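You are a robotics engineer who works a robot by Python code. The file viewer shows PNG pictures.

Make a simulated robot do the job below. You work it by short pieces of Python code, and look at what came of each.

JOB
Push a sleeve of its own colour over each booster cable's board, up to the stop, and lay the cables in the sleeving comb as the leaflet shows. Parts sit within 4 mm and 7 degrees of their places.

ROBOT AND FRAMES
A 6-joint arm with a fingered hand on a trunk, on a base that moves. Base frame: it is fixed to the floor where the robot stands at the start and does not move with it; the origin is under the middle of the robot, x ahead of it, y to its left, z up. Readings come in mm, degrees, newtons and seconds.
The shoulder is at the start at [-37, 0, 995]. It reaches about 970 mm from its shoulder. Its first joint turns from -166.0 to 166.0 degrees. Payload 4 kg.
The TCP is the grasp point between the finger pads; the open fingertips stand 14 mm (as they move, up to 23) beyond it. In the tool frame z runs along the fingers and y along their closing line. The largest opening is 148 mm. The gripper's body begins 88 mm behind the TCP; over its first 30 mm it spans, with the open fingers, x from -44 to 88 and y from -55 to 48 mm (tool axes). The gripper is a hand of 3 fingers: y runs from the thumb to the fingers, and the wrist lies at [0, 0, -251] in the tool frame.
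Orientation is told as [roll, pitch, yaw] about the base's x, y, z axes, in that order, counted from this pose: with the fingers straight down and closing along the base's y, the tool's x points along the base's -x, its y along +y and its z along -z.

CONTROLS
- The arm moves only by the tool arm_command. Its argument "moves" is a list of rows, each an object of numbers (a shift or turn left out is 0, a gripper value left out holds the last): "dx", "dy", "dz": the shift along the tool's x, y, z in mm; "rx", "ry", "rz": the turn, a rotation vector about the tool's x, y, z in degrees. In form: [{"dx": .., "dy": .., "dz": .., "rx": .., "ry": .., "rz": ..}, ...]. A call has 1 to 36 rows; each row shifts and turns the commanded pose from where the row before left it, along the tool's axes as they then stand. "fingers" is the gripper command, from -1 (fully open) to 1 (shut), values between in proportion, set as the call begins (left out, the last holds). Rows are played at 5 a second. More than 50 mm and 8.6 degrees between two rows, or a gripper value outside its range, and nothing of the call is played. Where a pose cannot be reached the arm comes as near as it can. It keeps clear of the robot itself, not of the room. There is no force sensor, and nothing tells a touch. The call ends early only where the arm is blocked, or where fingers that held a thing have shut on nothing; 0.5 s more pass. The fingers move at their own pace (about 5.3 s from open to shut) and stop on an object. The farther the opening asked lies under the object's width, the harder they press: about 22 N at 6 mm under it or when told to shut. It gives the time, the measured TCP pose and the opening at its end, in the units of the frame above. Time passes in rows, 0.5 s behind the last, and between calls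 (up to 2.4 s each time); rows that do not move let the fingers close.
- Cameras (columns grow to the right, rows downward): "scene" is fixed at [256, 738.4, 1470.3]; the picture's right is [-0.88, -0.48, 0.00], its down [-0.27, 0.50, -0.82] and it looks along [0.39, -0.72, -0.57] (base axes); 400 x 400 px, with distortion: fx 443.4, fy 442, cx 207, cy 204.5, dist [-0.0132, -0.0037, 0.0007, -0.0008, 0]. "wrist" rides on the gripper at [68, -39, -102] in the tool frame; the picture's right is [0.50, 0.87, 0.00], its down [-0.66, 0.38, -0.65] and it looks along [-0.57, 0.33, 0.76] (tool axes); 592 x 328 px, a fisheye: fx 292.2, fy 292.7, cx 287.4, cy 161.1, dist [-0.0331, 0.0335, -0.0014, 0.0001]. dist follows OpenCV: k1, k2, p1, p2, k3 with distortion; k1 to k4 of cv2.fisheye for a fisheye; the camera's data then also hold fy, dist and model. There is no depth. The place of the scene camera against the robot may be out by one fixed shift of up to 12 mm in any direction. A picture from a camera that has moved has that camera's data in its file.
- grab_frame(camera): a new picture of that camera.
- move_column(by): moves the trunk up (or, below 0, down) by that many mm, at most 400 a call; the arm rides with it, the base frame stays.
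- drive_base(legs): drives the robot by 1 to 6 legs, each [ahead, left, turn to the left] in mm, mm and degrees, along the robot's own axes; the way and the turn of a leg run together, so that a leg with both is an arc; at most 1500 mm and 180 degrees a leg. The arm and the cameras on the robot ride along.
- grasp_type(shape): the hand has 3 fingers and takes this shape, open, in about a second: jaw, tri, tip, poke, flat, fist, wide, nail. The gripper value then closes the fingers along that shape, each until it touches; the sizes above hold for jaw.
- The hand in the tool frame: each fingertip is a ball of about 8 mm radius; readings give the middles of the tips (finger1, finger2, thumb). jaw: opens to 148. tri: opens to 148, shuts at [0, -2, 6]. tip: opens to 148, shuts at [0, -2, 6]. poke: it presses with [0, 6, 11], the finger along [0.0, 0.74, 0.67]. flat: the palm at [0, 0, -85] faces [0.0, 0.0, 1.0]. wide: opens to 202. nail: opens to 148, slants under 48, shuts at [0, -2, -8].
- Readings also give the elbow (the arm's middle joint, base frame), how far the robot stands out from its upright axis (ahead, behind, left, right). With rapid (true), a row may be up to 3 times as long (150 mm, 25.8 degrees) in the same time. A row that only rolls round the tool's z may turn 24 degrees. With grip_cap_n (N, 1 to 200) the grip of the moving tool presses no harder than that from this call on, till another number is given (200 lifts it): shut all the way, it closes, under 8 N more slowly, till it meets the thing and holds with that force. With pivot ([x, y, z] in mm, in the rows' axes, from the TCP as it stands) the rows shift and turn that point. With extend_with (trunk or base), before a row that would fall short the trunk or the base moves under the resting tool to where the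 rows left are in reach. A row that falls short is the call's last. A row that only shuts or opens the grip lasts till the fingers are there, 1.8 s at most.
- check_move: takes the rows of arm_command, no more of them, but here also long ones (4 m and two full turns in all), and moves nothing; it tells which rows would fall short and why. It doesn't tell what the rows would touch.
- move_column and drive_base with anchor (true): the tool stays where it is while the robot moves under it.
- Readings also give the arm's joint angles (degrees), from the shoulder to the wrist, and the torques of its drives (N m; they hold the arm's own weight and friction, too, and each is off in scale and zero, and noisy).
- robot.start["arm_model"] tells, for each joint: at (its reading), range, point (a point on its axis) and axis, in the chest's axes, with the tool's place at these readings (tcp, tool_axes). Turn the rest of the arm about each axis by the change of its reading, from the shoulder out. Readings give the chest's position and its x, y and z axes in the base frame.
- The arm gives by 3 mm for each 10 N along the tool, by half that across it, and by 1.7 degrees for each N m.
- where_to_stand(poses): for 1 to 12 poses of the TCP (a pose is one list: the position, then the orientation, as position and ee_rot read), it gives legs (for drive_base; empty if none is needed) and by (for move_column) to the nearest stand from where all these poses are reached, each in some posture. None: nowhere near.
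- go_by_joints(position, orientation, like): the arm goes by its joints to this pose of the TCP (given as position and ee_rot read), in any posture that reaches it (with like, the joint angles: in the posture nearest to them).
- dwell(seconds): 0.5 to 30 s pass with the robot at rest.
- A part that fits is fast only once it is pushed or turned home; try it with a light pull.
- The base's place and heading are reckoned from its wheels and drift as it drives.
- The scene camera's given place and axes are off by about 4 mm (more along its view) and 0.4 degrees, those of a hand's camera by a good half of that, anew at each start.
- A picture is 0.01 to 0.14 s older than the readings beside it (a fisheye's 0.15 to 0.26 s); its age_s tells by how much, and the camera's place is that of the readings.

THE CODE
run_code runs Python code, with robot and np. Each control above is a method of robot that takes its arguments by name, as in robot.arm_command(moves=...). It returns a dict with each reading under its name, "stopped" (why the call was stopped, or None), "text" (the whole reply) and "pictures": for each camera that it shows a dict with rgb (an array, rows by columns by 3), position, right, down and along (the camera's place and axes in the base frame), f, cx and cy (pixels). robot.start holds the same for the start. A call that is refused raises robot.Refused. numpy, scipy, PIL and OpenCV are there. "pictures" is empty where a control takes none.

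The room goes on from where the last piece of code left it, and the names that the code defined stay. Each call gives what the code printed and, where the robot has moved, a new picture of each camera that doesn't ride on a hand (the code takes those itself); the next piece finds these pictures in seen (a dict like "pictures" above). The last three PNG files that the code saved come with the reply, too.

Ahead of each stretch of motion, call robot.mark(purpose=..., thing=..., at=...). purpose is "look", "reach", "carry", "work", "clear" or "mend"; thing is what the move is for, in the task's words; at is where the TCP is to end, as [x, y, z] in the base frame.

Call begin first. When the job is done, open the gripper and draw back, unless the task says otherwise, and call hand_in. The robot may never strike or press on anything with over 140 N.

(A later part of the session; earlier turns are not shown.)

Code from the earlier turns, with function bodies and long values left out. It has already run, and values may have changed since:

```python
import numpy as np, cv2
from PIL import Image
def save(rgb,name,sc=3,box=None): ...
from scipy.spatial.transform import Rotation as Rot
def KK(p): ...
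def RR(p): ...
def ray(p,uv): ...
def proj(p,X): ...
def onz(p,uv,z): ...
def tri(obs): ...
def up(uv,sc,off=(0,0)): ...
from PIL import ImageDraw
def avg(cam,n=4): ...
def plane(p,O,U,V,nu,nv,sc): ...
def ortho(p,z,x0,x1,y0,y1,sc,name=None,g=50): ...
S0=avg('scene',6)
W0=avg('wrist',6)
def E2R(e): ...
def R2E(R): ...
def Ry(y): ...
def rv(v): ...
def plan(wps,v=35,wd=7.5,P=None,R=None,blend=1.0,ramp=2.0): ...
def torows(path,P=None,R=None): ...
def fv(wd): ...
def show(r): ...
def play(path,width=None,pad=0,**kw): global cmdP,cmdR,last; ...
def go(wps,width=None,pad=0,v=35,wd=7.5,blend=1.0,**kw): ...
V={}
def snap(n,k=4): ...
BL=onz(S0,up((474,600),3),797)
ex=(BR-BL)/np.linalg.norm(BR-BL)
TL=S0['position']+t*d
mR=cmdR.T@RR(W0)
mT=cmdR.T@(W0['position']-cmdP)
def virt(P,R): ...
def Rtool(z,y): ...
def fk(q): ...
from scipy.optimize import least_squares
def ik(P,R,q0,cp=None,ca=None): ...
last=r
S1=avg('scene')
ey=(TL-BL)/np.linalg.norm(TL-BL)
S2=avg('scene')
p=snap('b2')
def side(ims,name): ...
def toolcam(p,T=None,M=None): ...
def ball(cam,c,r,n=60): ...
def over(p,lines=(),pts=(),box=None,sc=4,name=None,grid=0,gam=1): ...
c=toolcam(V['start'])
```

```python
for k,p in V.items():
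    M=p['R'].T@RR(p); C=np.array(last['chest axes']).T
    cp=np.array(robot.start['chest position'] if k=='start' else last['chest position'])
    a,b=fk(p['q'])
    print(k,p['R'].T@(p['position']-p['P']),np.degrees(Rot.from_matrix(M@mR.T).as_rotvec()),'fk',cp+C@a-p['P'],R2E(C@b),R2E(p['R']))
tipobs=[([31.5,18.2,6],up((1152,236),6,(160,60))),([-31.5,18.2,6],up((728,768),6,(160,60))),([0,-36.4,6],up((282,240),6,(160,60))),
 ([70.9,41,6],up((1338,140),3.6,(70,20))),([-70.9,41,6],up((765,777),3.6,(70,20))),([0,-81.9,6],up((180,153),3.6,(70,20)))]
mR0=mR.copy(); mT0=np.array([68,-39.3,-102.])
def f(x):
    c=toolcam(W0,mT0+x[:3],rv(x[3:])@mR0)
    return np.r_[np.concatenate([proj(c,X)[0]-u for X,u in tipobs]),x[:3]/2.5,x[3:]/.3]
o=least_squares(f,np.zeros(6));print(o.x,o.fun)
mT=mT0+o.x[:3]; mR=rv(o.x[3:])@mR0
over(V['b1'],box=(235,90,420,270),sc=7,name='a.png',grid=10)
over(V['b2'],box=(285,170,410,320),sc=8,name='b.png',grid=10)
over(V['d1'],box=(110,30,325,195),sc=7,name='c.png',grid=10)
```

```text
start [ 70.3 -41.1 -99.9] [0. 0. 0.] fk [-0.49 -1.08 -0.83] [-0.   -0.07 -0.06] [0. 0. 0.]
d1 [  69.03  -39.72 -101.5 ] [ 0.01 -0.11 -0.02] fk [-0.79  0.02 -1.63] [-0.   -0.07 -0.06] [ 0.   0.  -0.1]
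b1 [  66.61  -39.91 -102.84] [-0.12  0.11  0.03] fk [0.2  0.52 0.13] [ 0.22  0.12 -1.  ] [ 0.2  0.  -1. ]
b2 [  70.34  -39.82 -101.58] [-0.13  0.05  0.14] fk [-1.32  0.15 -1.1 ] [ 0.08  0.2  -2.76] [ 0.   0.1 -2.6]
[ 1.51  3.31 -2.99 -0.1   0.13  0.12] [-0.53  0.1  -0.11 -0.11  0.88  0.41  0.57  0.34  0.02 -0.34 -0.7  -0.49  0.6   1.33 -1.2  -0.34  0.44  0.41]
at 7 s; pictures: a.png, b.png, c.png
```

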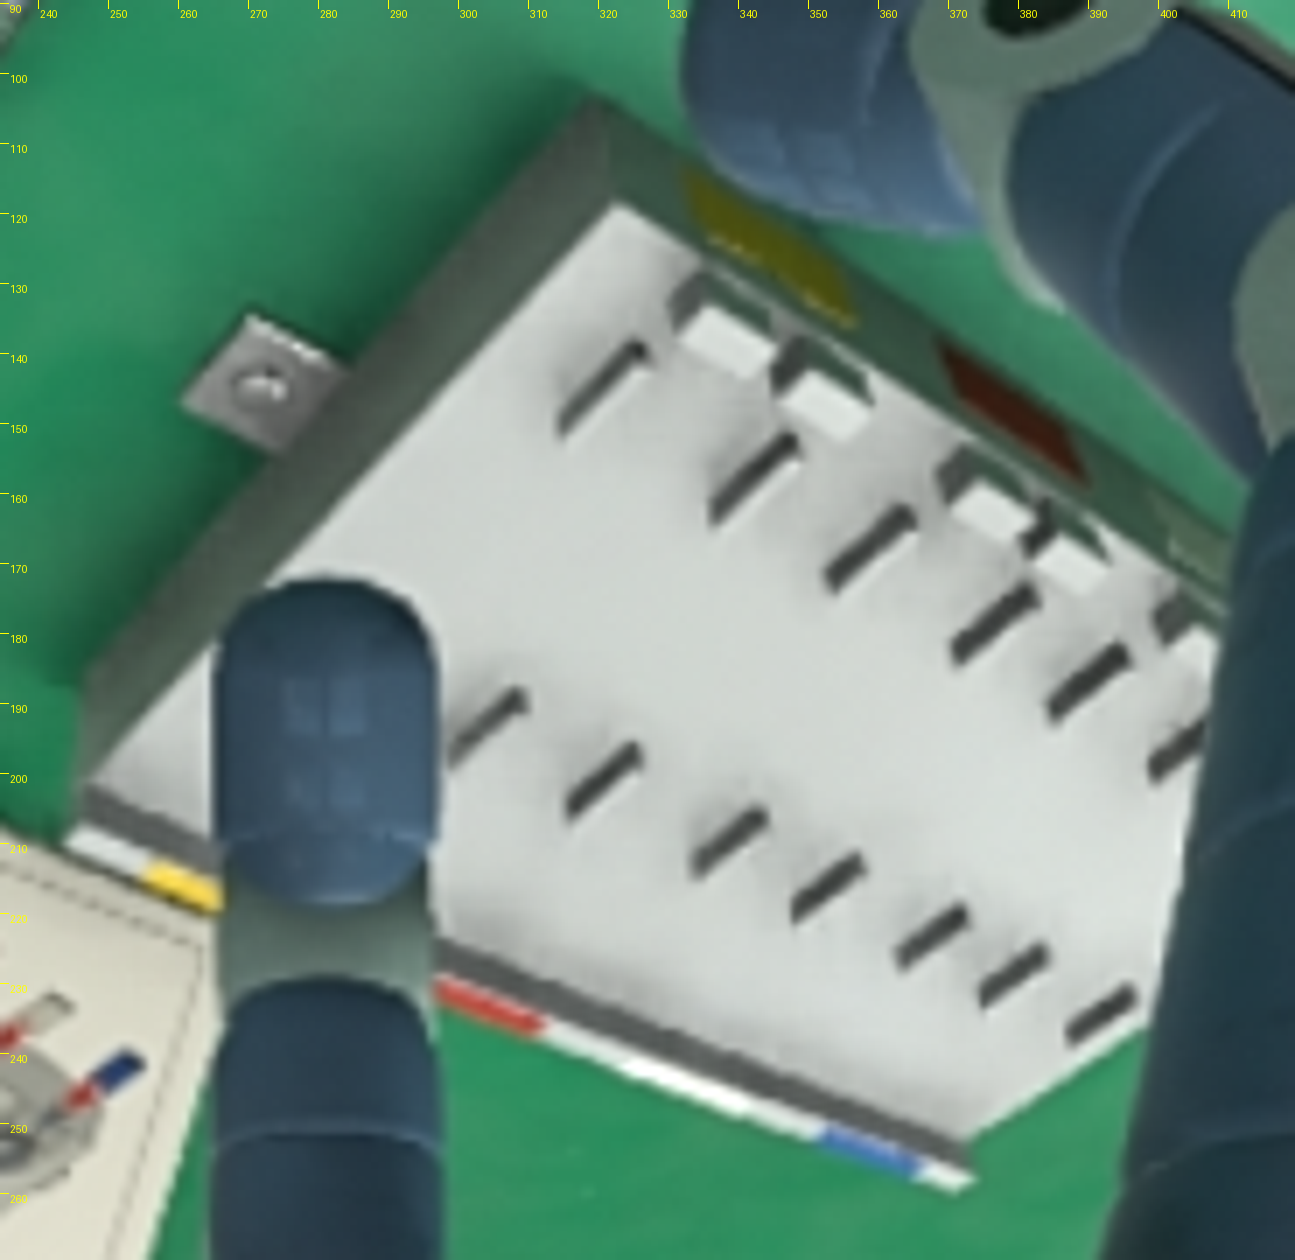

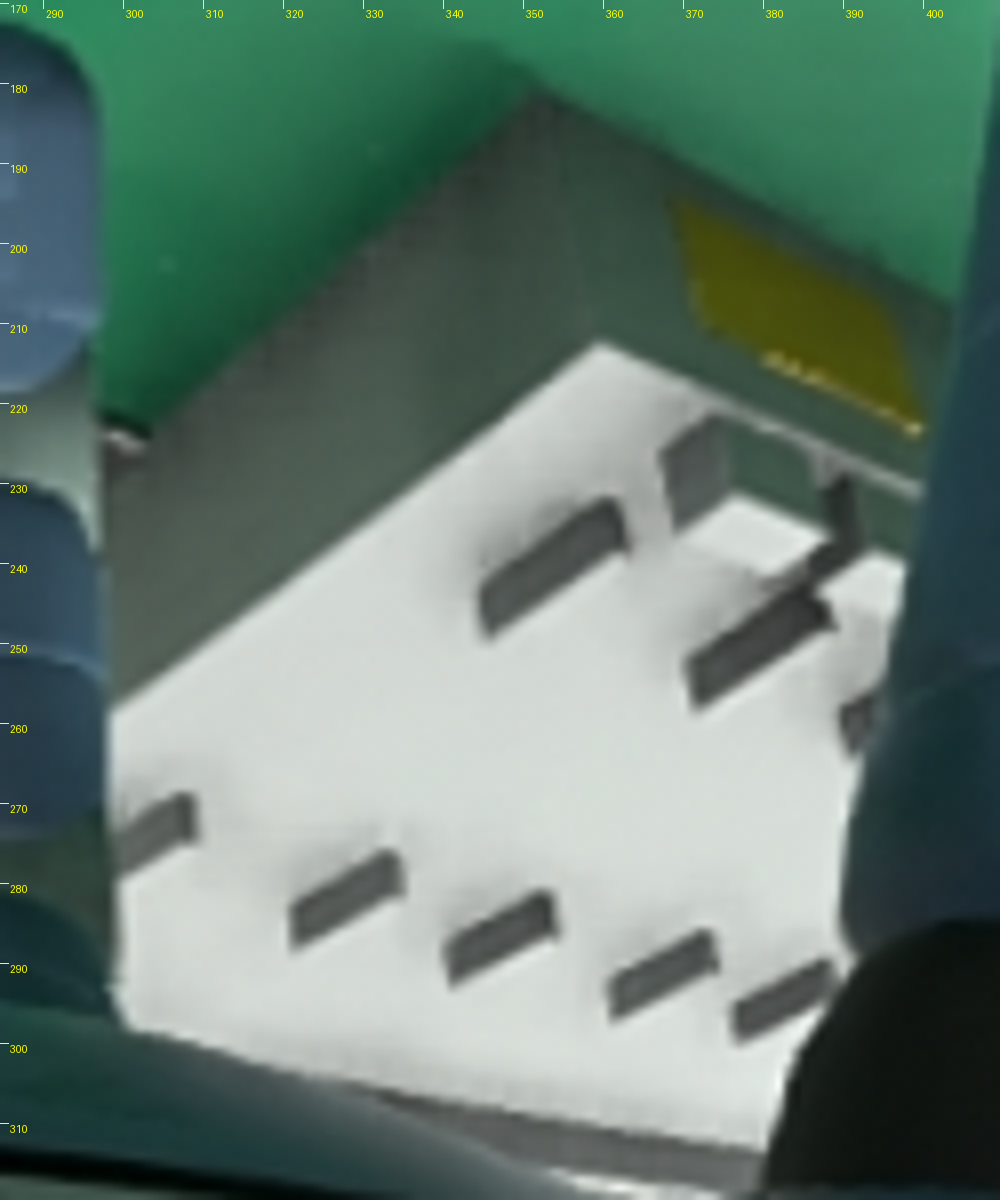

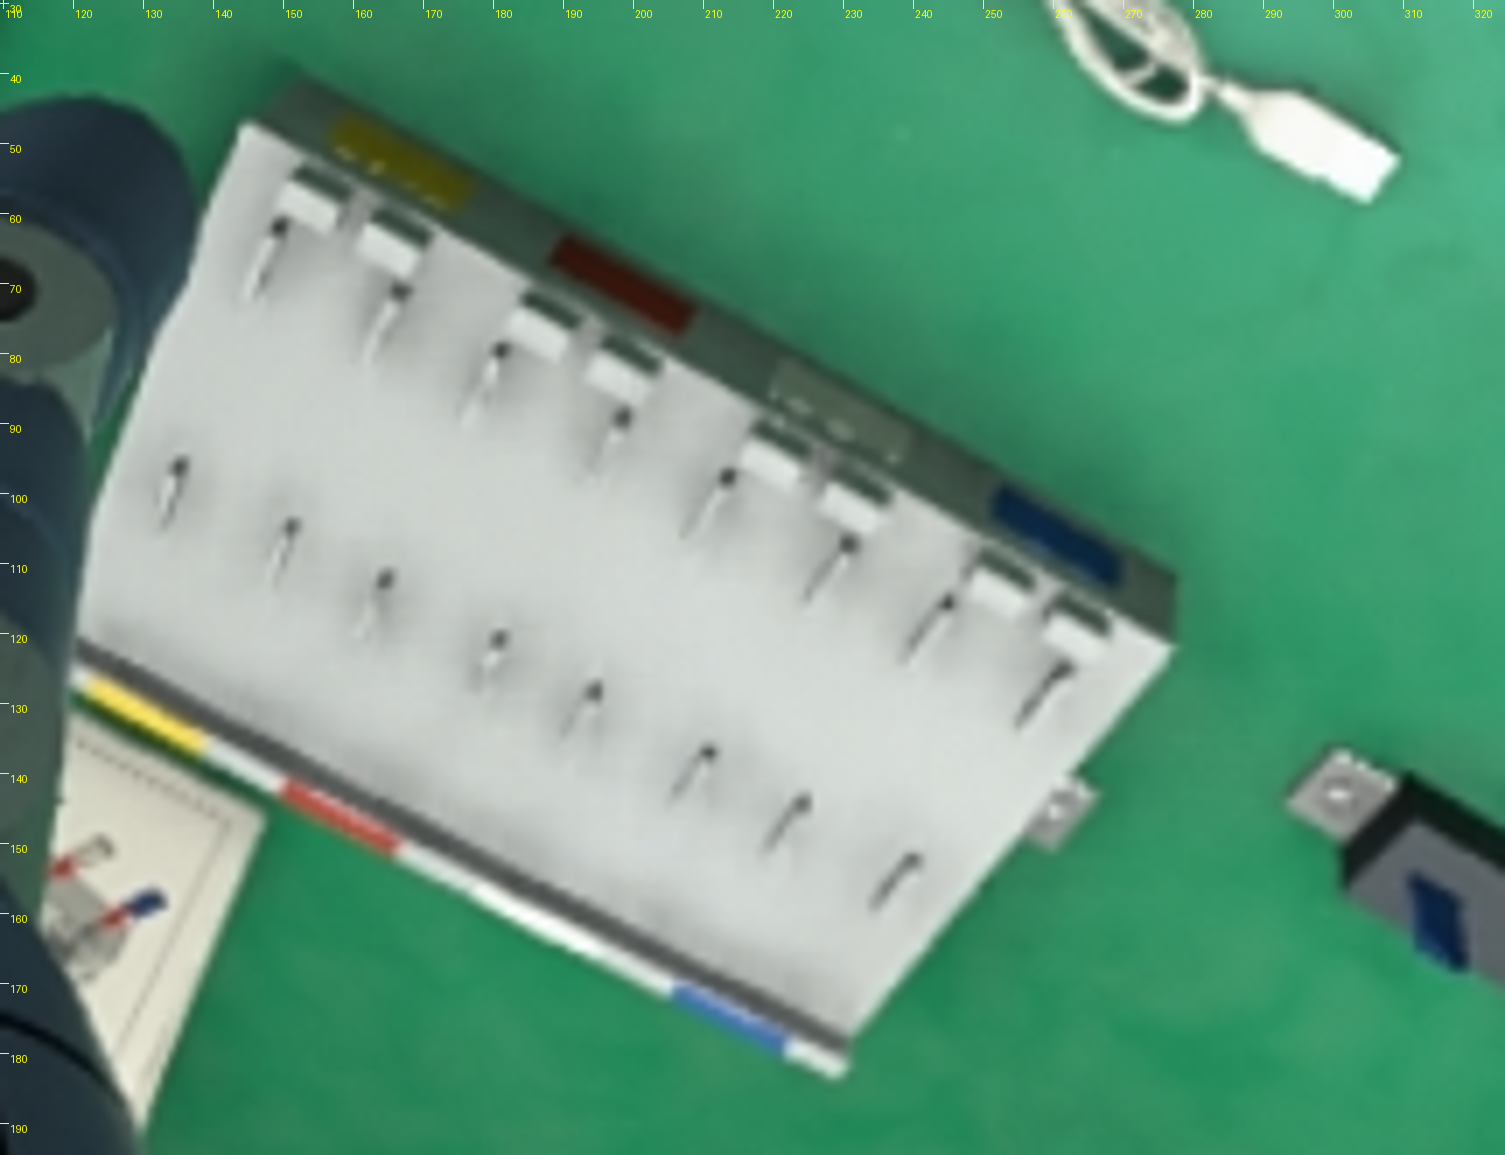

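```python
PAR=dict(cx=622,cy=18,cz=829,yaw=-6,W=125,H=30,D=158,wt=6,wh=12,pit=60,x0=2,x1=12,bh=10,s=3,bo=18,f0=18,fl=20,f1=90,fy=16.5,fh=6,ft=2,lw=18)
def c2b(X,P=None):
    P=P or PAR; return np.array(X,float)@rv([0,0,P['yaw']]).T+[P['cx'],P['cy'],P['cz']]
def b2c(X,P=None):
    P=P or PAR; return (np.array(X,float)-[P['cx'],P['cy'],P['cz']])@rv([0,0,P['yaw']])
LN=dict(b=1.5,w=.5,r=-.5,y=-1.5)
OBS=[]; FREE={}
def add(v,box,sc,items):
    for e,uv in items: OBS.append((v,e,up(uv,sc,box)))
def blk(l,sd,uvs):
    a,b=('-bo','-s') if sd<0 else ('+s','+bo'); y=f'{LN[l]}*pit'
    return [(e,u) for e,u in zip([f'x0,{y}{a},bh',f'x0,{y}{b},bh',f'x1,{y}{a},bh',f'x1,{y}{b},bh'],uvs) if u]
def bc(ls,uvs): return list(zip([f'(x0+x1)/2,{LN[l]}*pit+{sd}*(s+bo)/2,bh' for l in ls for sd in(-1,1)],uvs))
def ff(x,ls,uvs): return list(zip([f'{x},{LN[l]}*pit+{sd}*fy,fh/2' for l in ls for sd in(-1,1)],uvs))
def lab(l,a,b): return [(f'D+wt/2,{LN[l]}*pit+{sd}*lw,wh',u) for sd,u in((-1,a),(1,b)) if u]
add('b1',(235,90),7,[('0,-W,0',(617,202)),('0,-W,-H',(594,93)),('D,-W,wh',(75,826)),('D+wt,-W,wh',(62,843)),('D,-W,0',(88,783)),('D,W,wh',(976,1179)),('D+wt,W,wh',(956,1194)),('D,W,0',(968,1141))]
 +blk('y',-1,[(714,305),(778,346),(678,339),(743,379)])+blk('y',1,[(813,369),(873,407),(779,403),(838,441)])+blk('r',-1,[(982,479),(1035,516),(947,512),(1000,546)])+blk('r',1,[(1064,535),(1112,568),(1028,565),(1079,597)])
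 +lab('r',None,(543,1026))+lab('y',(146,871),None)+lab('b',(820,1138),(919,1171)))
add('b2',(285,170),8,[('0,-W,0',(599,341)),('0,-W,-H',(541,88)),('x0,-1.5*pit-bo,0',(712,412)),('x1,-1.5*pit-bo,0',(659,455)),('f0+fl,-1.5*pit-fy-ft/2,fh',(487,640)),('f0+fl,-1.5*pit-fy-ft/2,0',(477,592)),('f0,-1.5*pit-fy-ft/2,0',(603,495))]+blk('y',-1,[(733,493),(831,537),(674,533),(771,578)])+blk('y',1,[(866,552),0,0,0]))
add('d1',(110,30),7,[('0,-W,0',(245,121)),('0,W,0',(1177,648)),('0,W,-H',(1177,573)),('0,-W,-H',(297,75)),('D+wt,W,wh',(838,1079)),('D,W,0',(852,1037))]+bc('yrwb',[(308,205),(390,252),(538,332),(620,379),(770,464),(851,508),(998,591),(1075,637)])
 +ff('f0','yrwb',[(280,228),(401,292),(501,350),(623,417),(728,476),(849,542),(947,601),(1064,668)])+ff('f1','yrwb',[(180,466),(291,526),(386,579),(500,639),(595,690),(709,752),(802,802),(913,860)])+lab('y',(87,687),(203,744))+lab('r',(283,789),(397,848))+lab('b',(674,992),(787,1046))+[('#hs',(1338,792))])
add('start',(100,30),6,[('0,W,0',(686,812)),('0,W,-H',(703,742)),('D+wt,W,wh',(497,1095)),('#hs',(850,897)),('#wc',(327,171))]+bc('rwb',[(212,602),(270,632),(378,690),(437,720),(547,778),(604,807)])+ff('f1','rwb',[(140,757),(221,799),(290,836),(372,879),(443,913),(525,954)])+lab('b',(375,1040),(458,1072)))
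add('S',(115,170),8,[('0,W,0',(541,709)),('0,W,-H',(544,803)),('0,-W,0',(1021,277)),('D+wt,W,wh',(84,465)),('D,W,wh',(103,474)),('D+wt,-W,wh',(605,88)),('D,-W,wh',(621,96))]+bc('yrwb',[(968,283),(934,315),(862,378),(826,413),(746,482),(706,519),(621,594),(577,636)])+lab('b',(216,380),(132,432))+lab('r',(470,199),(400,243))+lab('y',(585,114),(522,160)))
add('S',(0,0),3,[('#hs',(455,852)),('#wc',(823,733))])
add('b1',(0,0),2.5,[('#wc',(1080,147)),('#bc',(601,202)),('#bt',(714,80))]); add('b2',(0,0),2.5,[('#wc',(1263,301))]); add('b2',(160,60),6,[('#bc',(480,597)),('#bt',(890,195))]); add('d1',(0,0),2.5,[('#bc',(261,80))])
FREE={'#hs':[670,210,802],'#wc':[490,-32,805],'#bc':[620,-198,805],'#bt':[550,-180,805]}
def pose0(k):
    p=V[k]; R=Rot.from_matrix([p['R'],RR(p)@mR0.T,p['cR']]).mean(weights=[1,1,.1]).as_matrix()
    P=(p['P']+(p['position']-R@np.array([68.5,-39.8,-101.7])))/2
    return P,R
POSE={}
def mkcam(p,T,M):
    q=dict(p); q['position']=np.array(T); q['right'],q['down'],q['along']=M.T; return q
def cam(k):
    P,R=POSE.get(k) or pose0(k); return mkcam(V[k],P+R@mT,R@mR)
LOOSE={'start'}; PAR0=dict(PAR); EXTRA=[]
def BA(verbose=True):
    global mT,mR,SC
    vs=sorted({o[0] for o in OBS}-{'S'}); pk=list(PAR); fk_=list(FREE); p0={k:pose0(k) for k in vs}
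    by={k:[(e if e[0]=='#' else compile(e,'','eval'),u,e) for v,e,u in OBS if v==k] for k in vs+['S']}
    def un(x):
        P=dict(zip(pk,x[:len(pk)]));i=len(pk);F={k:x[i+3*j:i+3*j+3] for j,k in enumerate(fk_)};i+=3*len(fk_)
        return P,F,x[i:i+6],x[i+6:i+12],x[i+12:].reshape(-1,6)
    def f(x,rep=False):
        P,F,m,s_,d=un(x);T=mT0+m[:3];M=rv(m[3:])@mR0;res=[m[:3]/2.5,m[3:]/.3,s_[:3]/9,s_[3:]/.5,[(P[k]-PAR0[k])/(.5 if k=='ft' else 20) for k in pk]]
        res.append((proj(mkcam(W0,T,M),[a for a,_ in tipobs])-[b for _,b in tipobs]).ravel()/.7)
        for j,k in enumerate(vs+['S']):
            if k=='S': c=mkcam(S0,S0['position']+s_[:3],rv(s_[3:])@RR(S0))
            else:
                R=rv(d[j,3:])@p0[k][1];c=mkcam(W0,p0[k][0]+d[j,:3]+R@T,R@M);res+=[d[j,:3]/([5,5,.7] if k in LOOSE else .7),d[j,3:]/([.1,.1,.4] if k in LOOSE else .1)]
            X=[F[e] if isinstance(e,str) else None for e,_,_ in by[k]]; C=c2b([(0,0,0) if isinstance(e,str) else eval(e,{},P) for e,_,_ in by[k]],P)
            X=[b if a is None else a for a,b in zip(X,C)]
            e=proj(c,X)-[u for _,u,_ in by[k]];res.append(e.ravel()/.4)
            if rep: n=np.linalg.norm(e,axis=1);print(k,'rms',np.sqrt((n**2).mean()).round(2),'max',n.max().round(2),by[k][n.argmax()][2],d[j] if k!='S' else s_)
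        return np.concatenate(res)
    x=np.r_[[PAR[k] for k in pk],np.ravel([FREE[k] for k in fk_]),np.zeros(12+6*len(vs))]
    o=least_squares(f,x,loss='soft_l1',f_scale=2);P,F,m,s_,d=un(o.x);PAR.update(P);FREE.update(F);mT=mT0+m[:3];mR=rv(m[3:])@mR0
    SC=mkcam(S0,S0['position']+s_[:3],rv(s_[3:])@RR(S0))
    for j,k in enumerate(vs): POSE[k]=(p0[k][0]+d[j,:3],rv(d[j,3:])@p0[k][1])
    f(o.x,True);print({k:round(float(v),2) for k,v in PAR.items()});print(FREE,'mount',m)
    print('sd',np.sqrt(np.diag(np.linalg.inv(o.jac.T@o.jac)))[:6])
BA()
side([ortho(cam(k),805,450,670,-230,-160,5,g=10) for k in('start','b1','b2')],'b.png')
```

```text
b1 rms 0.36 max 0.79 D+wt/2,-1.5*pit+-1*lw,wh [-0.34  1.44 -0.48  0.03 -0.03  0.03]
b2 rms 0.44 max 0.76 x0,-1.5*pit-s,bh [ 0.85 -0.45 -0.05 -0.06 -0.02  0.02]
d1 rms 0.34 max 0.85 #bc [-0.39 -0.61 -0.03  0.05  0.06 -0.12]
start rms 0.46 max 0.9 D+wt/2,1.5*pit+-1*lw,wh [ 0.47 -1.76  0.54  0.02 -0.02 -0.12]
S rms 0.45 max 0.96 0,W,0 [-4.97  2.84  4.65  0.23  0.49 -0.19]
{'cx': 618.17, 'cy': 21.49, 'cz': 832.87, 'yaw': -6.45, 'W': 124.62, 'H': 33.41, 'D': 157.03, 'wt': 6.77, 'wh': 11.11, 'pit': 59.78, 'x0': 1.4, 'x1': 9.37, 'bh': 9.95, 's': 3.52, 'bo': 17.28, 'f0': 17.51, 'fl': 19.09, 'f1': 89.68, 'fy': 16.15, 'fh': 6.53, 'ft': 1.85, 'lw': 17.47}
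{'#hs': array([667.32, 213.82, 803.74]), '#wc': array([488.19, -27.93, 806.56]), '#bc': array([ 619.04, -193.1 ,  804.91]), '#bt': array([ 547.34, -177.24,  810.71])} mount [ 1.53  3.09 -2.93 -0.26  0.15  0.21]
sd [0.94 0.86 1.03 0.14 0.39 0.49]
at 7 s; pictures: b.png
```

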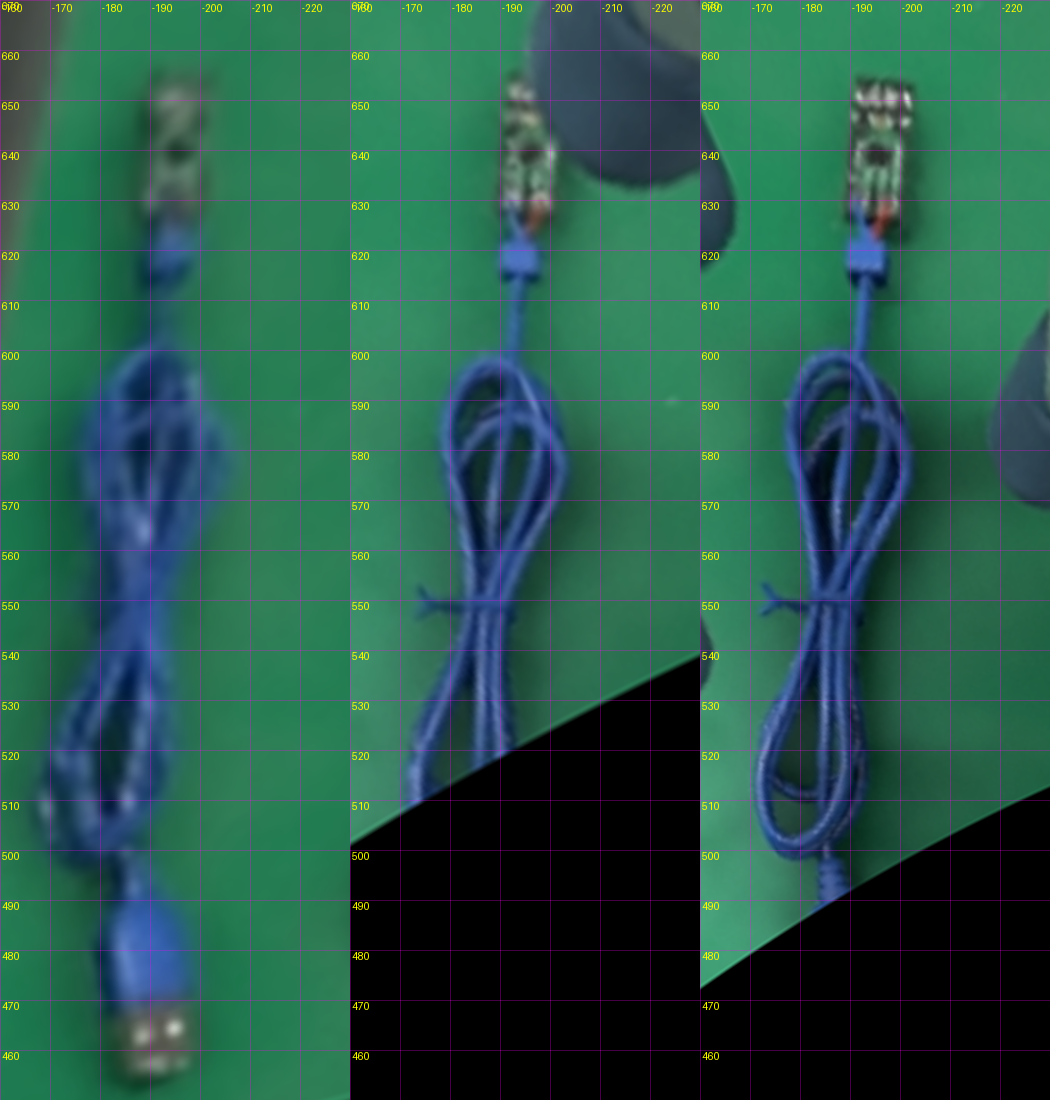

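```python
robot.mark(purpose='reach',thing='blue booster cable',at=[549.5,-180,814.5])
go([([549.2,-179.5,816.3],Ry(-6.1))],width=40,v=14)
p=snap('b3')
play([],width=0,pad=2,grip_cap_n=10)
p=snap('b4'); save(V['b3']['rgb'],'a.png',2.5); save(p['rgb'],'w.png',2.5)
side([ortho(cam(k),805,450,670,-230,-140,5,g=10) for k in('b2','b3','b4')],'b.png')
```

```text
5 rows
t 8.2 pos [548.7, -181.1, 815.2] rot [0.0, 0.2, -5.8] w 40.6 stopped None
 tips [[24.2, 14.2, 6.0], [-24.2, 13.3, 6.2], [1.0, -27.6, 6.9]] q [15.8, 17.2, 0.0, 111.9, 4.7, 40.1, -103.5] tau [0.34, -12.18, -0.79, -3.96, 0.06, -0.1, -0.06]
 err [-0.5 -1.6 -1.1] [0.02 0.2  0.3 ] chest [74.9, -59.6, 1000.0] [138.9, -58.6, -0.3]
2 rows
t 10.6 pos [548.4, -181.4, 815.4] rot [0.1, 0.0, -6.1] w 10.1 stopped None
 tips [[5.5, 3.2, 4.7], [-6.2, 4.3, 6.2], [0.1, -18.3, 5.8]] q [15.9, 17.1, 0.0, 112.1, 4.9, 39.9, -103.3] tau [0.18, -12.26, -0.75, -3.78, -0.03, 0.03, -0.01]
 err [-0.8 -1.9 -0.9] [ 0.1  -0.01 -0.  ] chest [74.8, -59.6, 1000.0] [138.9, -58.6, -0.3]
at 11 s; pictures: scene, a.png, w.png, b.png
```

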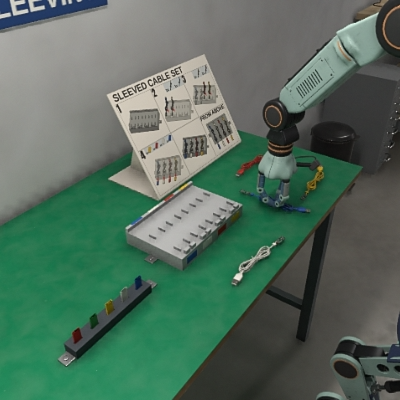

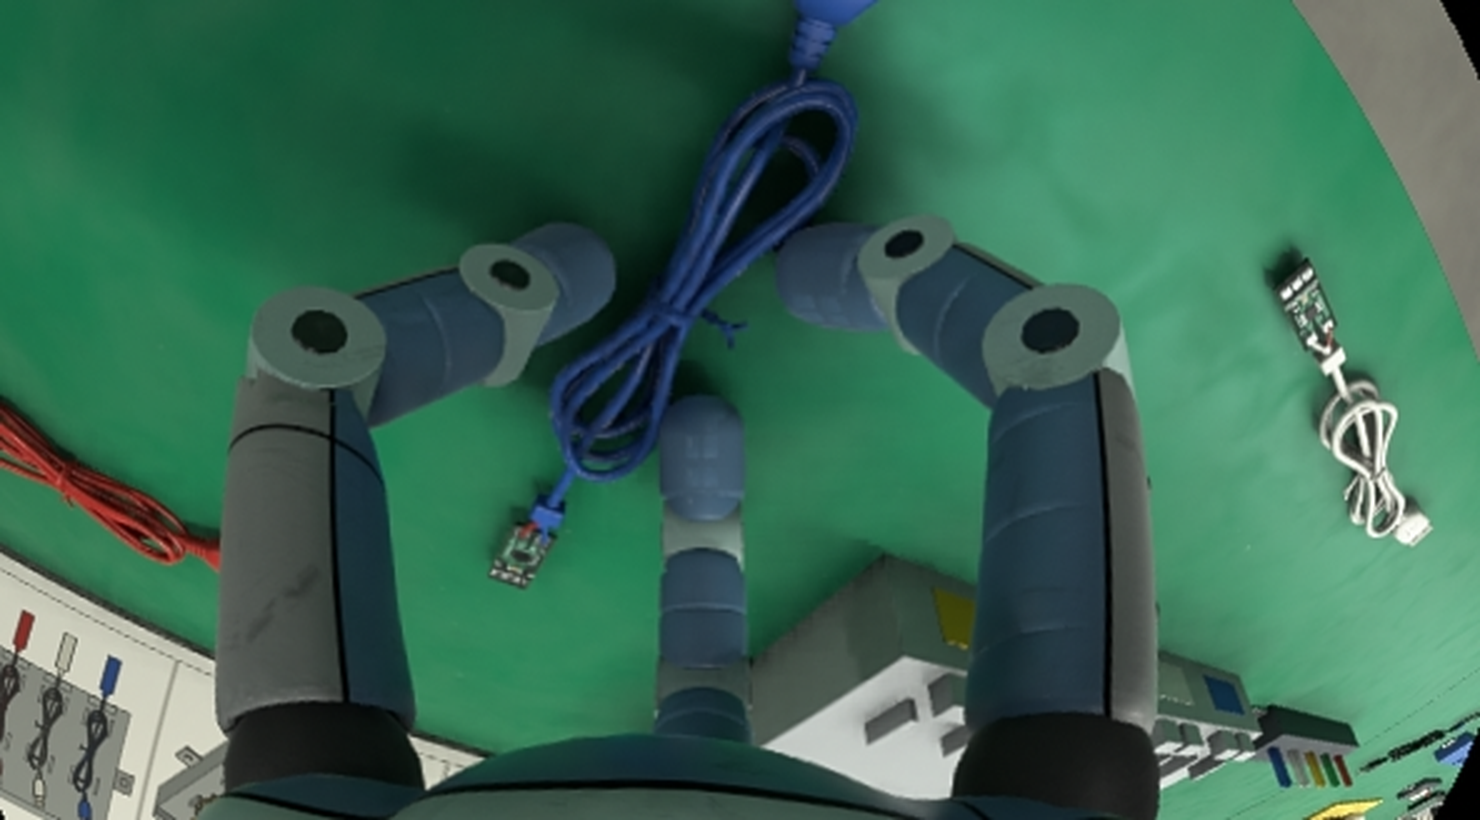

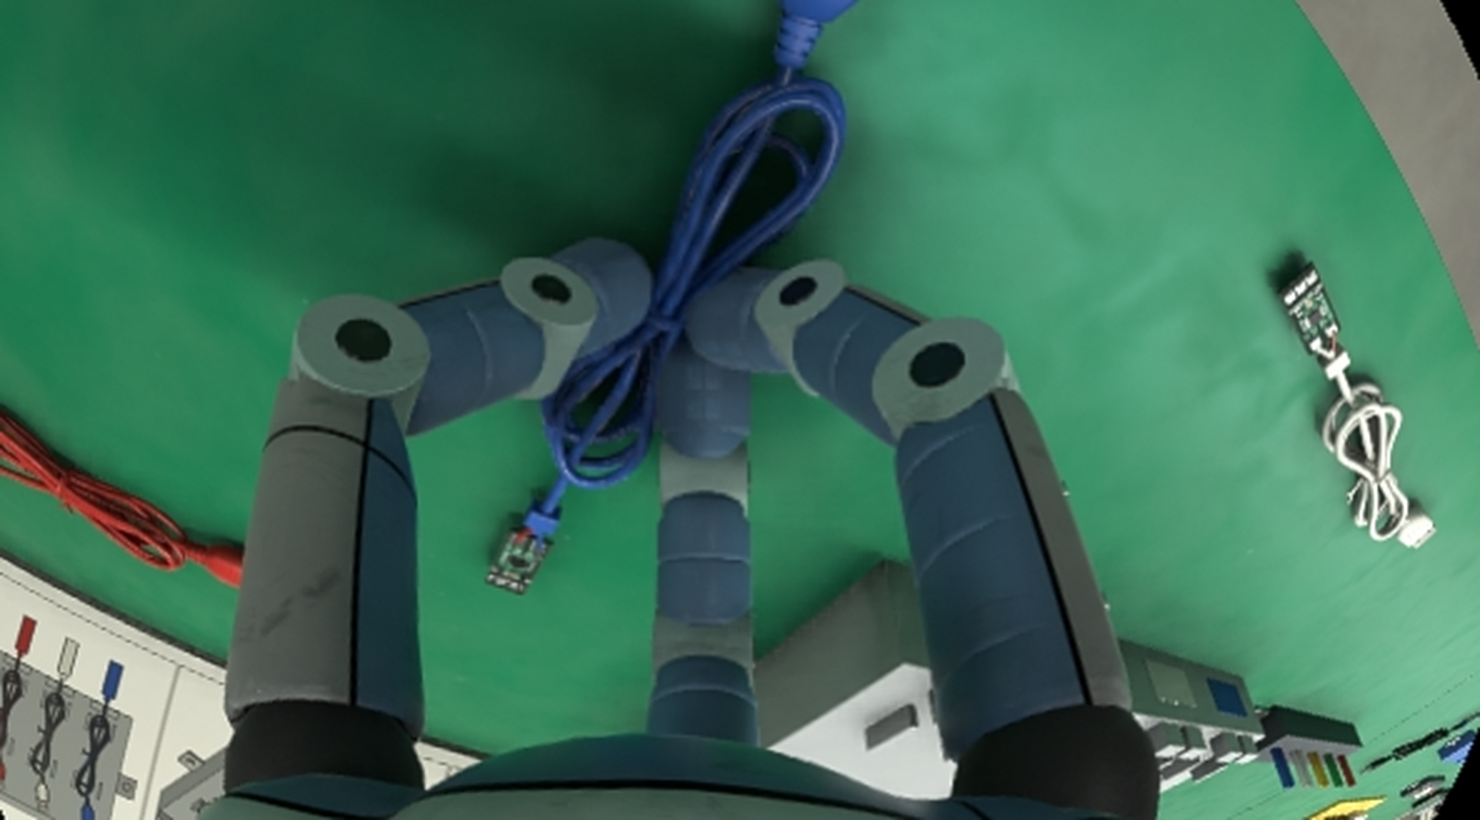

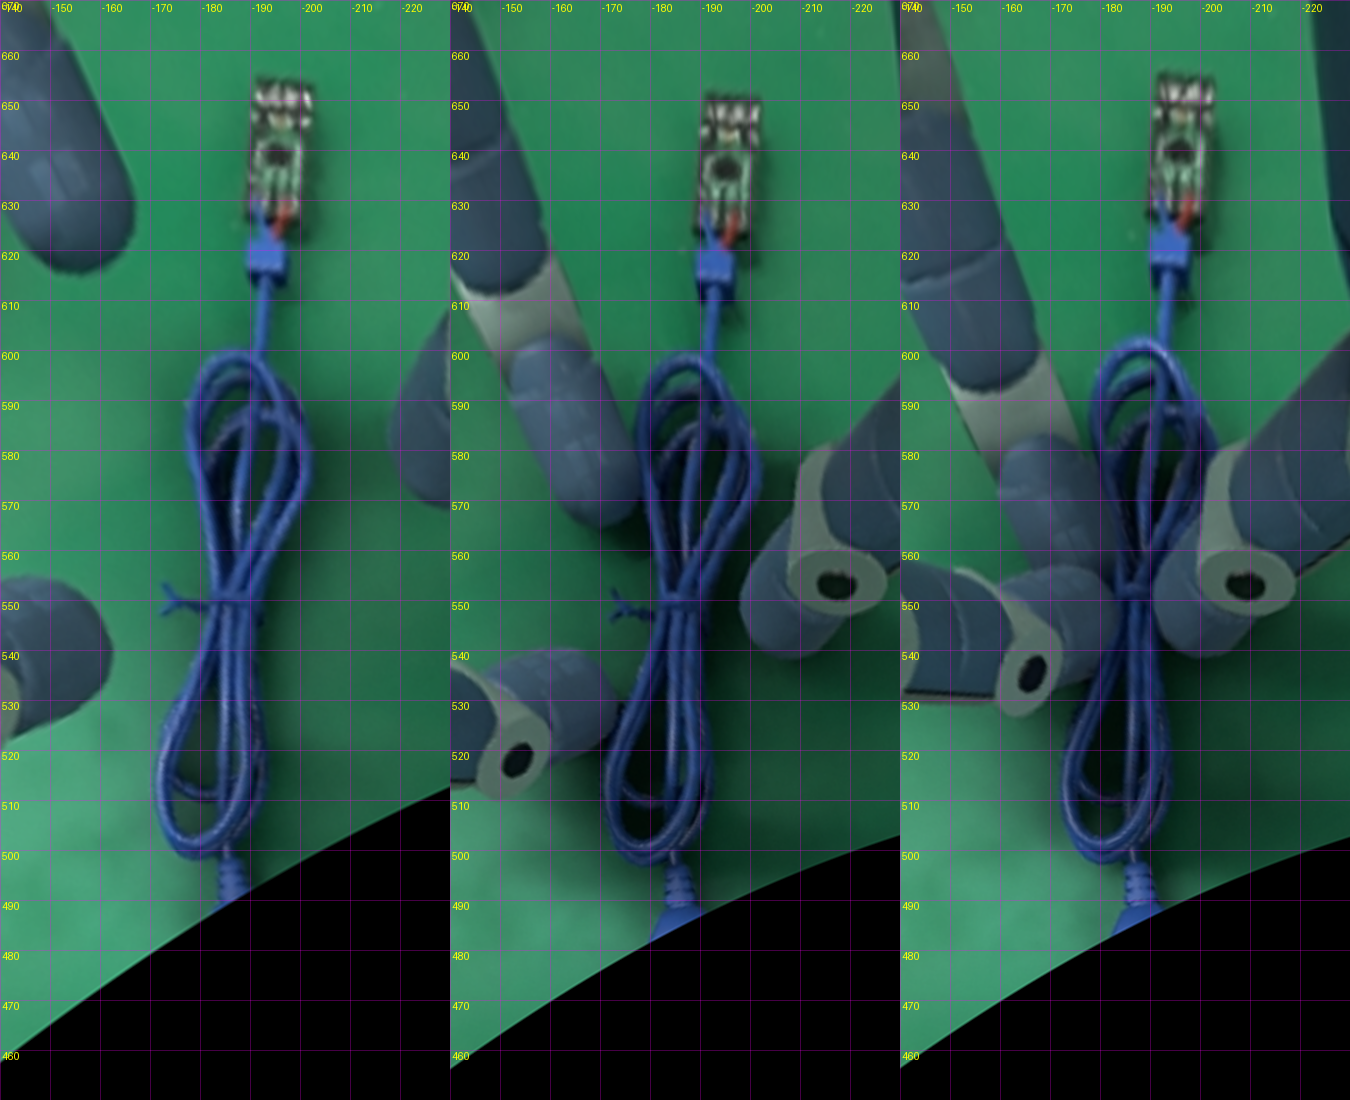

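```python
tgt=c2b([62,1.5*PAR['pit']-7,15]); print(tgt)
robot.mark(purpose='carry',thing='blue booster cable',at=tgt.round().tolist())
go([([549.2,-179.5,846],Ry(-6.1))],v=10)
p=snap('b5'); save(p['rgb'],'w.png',2.5)
save(avg('scene')['rgb'],'s.png',7,(220,130,340,240))
```

```text
[689.06  96.68 847.87]
5 rows
t 11.8 pos [548.0, -181.0, 844.9] rot [0.1, 0.0, -6.1] w 10.0 stopped None
 tips [[4.1, 3.4, 6.3], [-6.2, 4.3, 6.2], [0.1, -18.3, 5.8]] q [16.1, 14.1, 0.0, 110.9, 4.6, 44.1, -103.0] tau [-0.02, -11.68, -0.72, -4.0, 0.02, 0.01, 0.0]
 err [-1.2 -1.5 -1.1] [ 0.1  -0.01 -0.  ] chest [74.8, -59.6, 1000.0] [138.9, -58.6, -0.3]
at 12 s; pictures: scene, w.png, s.png
```

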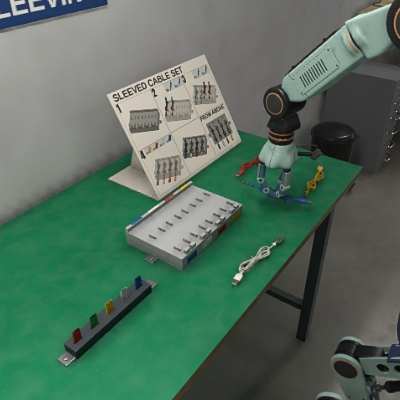

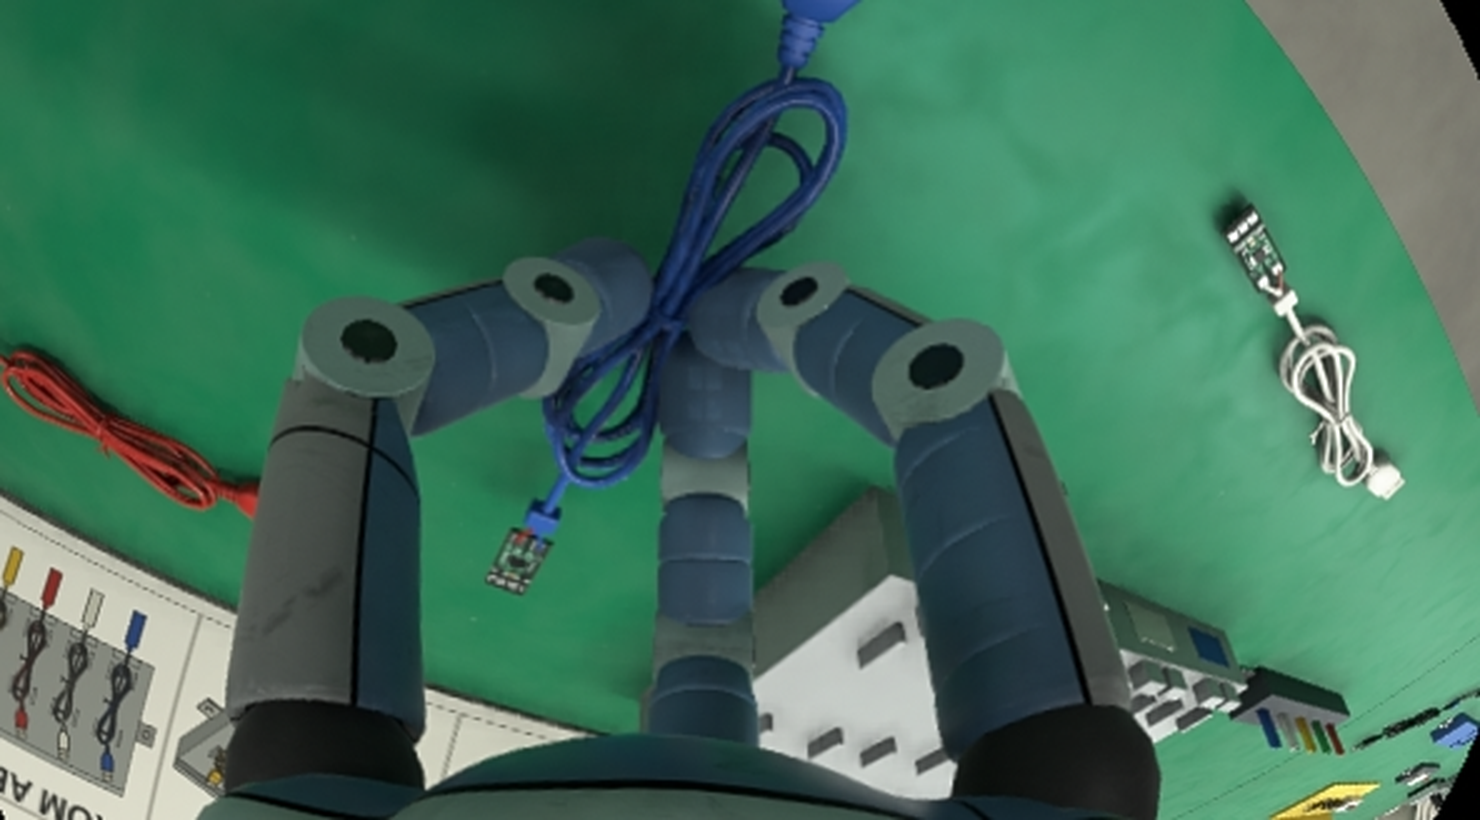

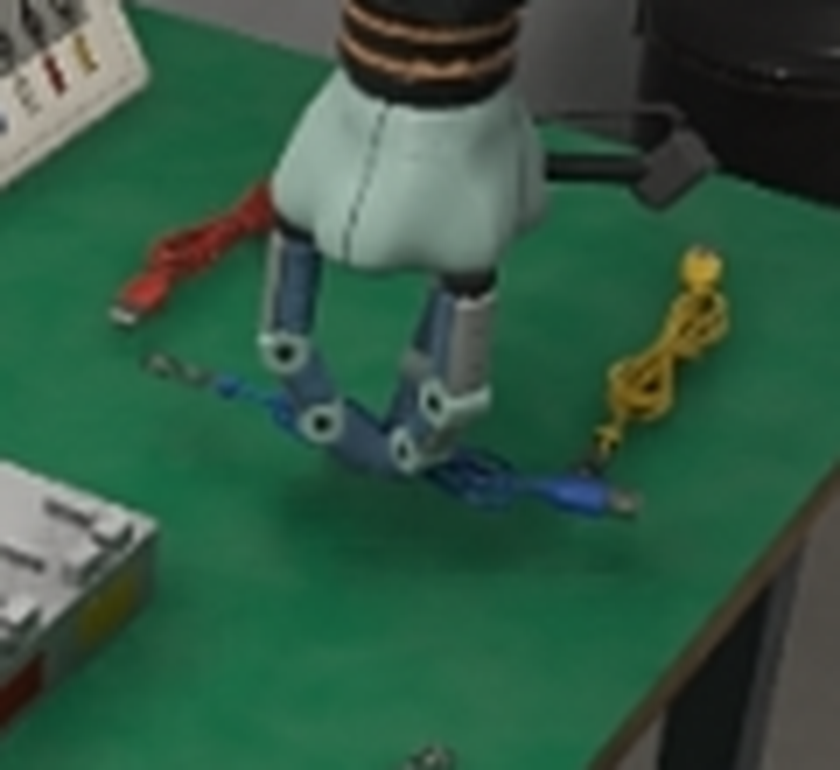

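```python
YC=PAR['yaw']-180
go([([560,-140,888],Ry(-40)),([640,20,892],Ry(-135)),(c2b([62,1.5*PAR['pit']-7,36]),Ry(YC))],v=30,wd=8,blend=2.5)
p=snap('b6'); save(p['rgb'],'w.png',2.5)
def boxl(x0,x1,y0,y1,z0,z1):
    L=[];c=[(x0,y0),(x1,y0),(x1,y1),(x0,y1),(x0,y0)]
    for z in(z0,z1):
        for a,b in zip(c,c[1:]): L.append(np.linspace([*a,z],[*b,z],12))
    for a in c[:4]: L.append(np.linspace([*a,z0],[*a,z1],4))
    return L
def combl():
    g=PAR;L=boxl(0,g['D']+g['wt'],-g['W'],g['W'],-g['H'],0)+boxl(g['D'],g['D']+g['wt'],-g['W'],g['W'],0,g['wh'])
    for l in LN.values():
        y=l*g['pit']
        for sd in(-1,1):
            L+=boxl(g['x0'],g['x1'],y+sd*g['s'],y+sd*g['bo'],0,g['bh'])
            for x in(g['f0'],g['f1']): L+=boxl(x,x+g['fl'],y+sd*g['fy']-1,y+sd*g['fy']+1,0,g['fh'])
    return [c2b(l) for l in L]
over(cam('b6'),combl(),box=(130,0,430,300),sc=4.5,name='a.png')
over(cam('b6'),box=(160,130,380,290),sc=7,name='b.png',grid=10)
```

```text
24 rows
t 17.1 pos [688.7, 97.8, 866.7] rot [0.1, 0.0, 173.7] w 8.9 stopped None
 tips [[4.1, 3.4, 6.3], [-6.7, 5.3, 6.1], [0.1, -18.3, 5.8]] q [-16.2, 31.6, 0.0, 75.3, -3.9, 62.2, 113.9] tau [-1.58, -16.37, -0.82, -4.89, 0.06, -0.12, -0.06]
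 err [-0.36  1.12 -2.17] [-0.1   0.01  0.15] chest [74.9, -59.7, 1000.0] [138.9, -58.6, -0.3]
at 17 s; pictures: scene, w.png, a.png, b.png
```

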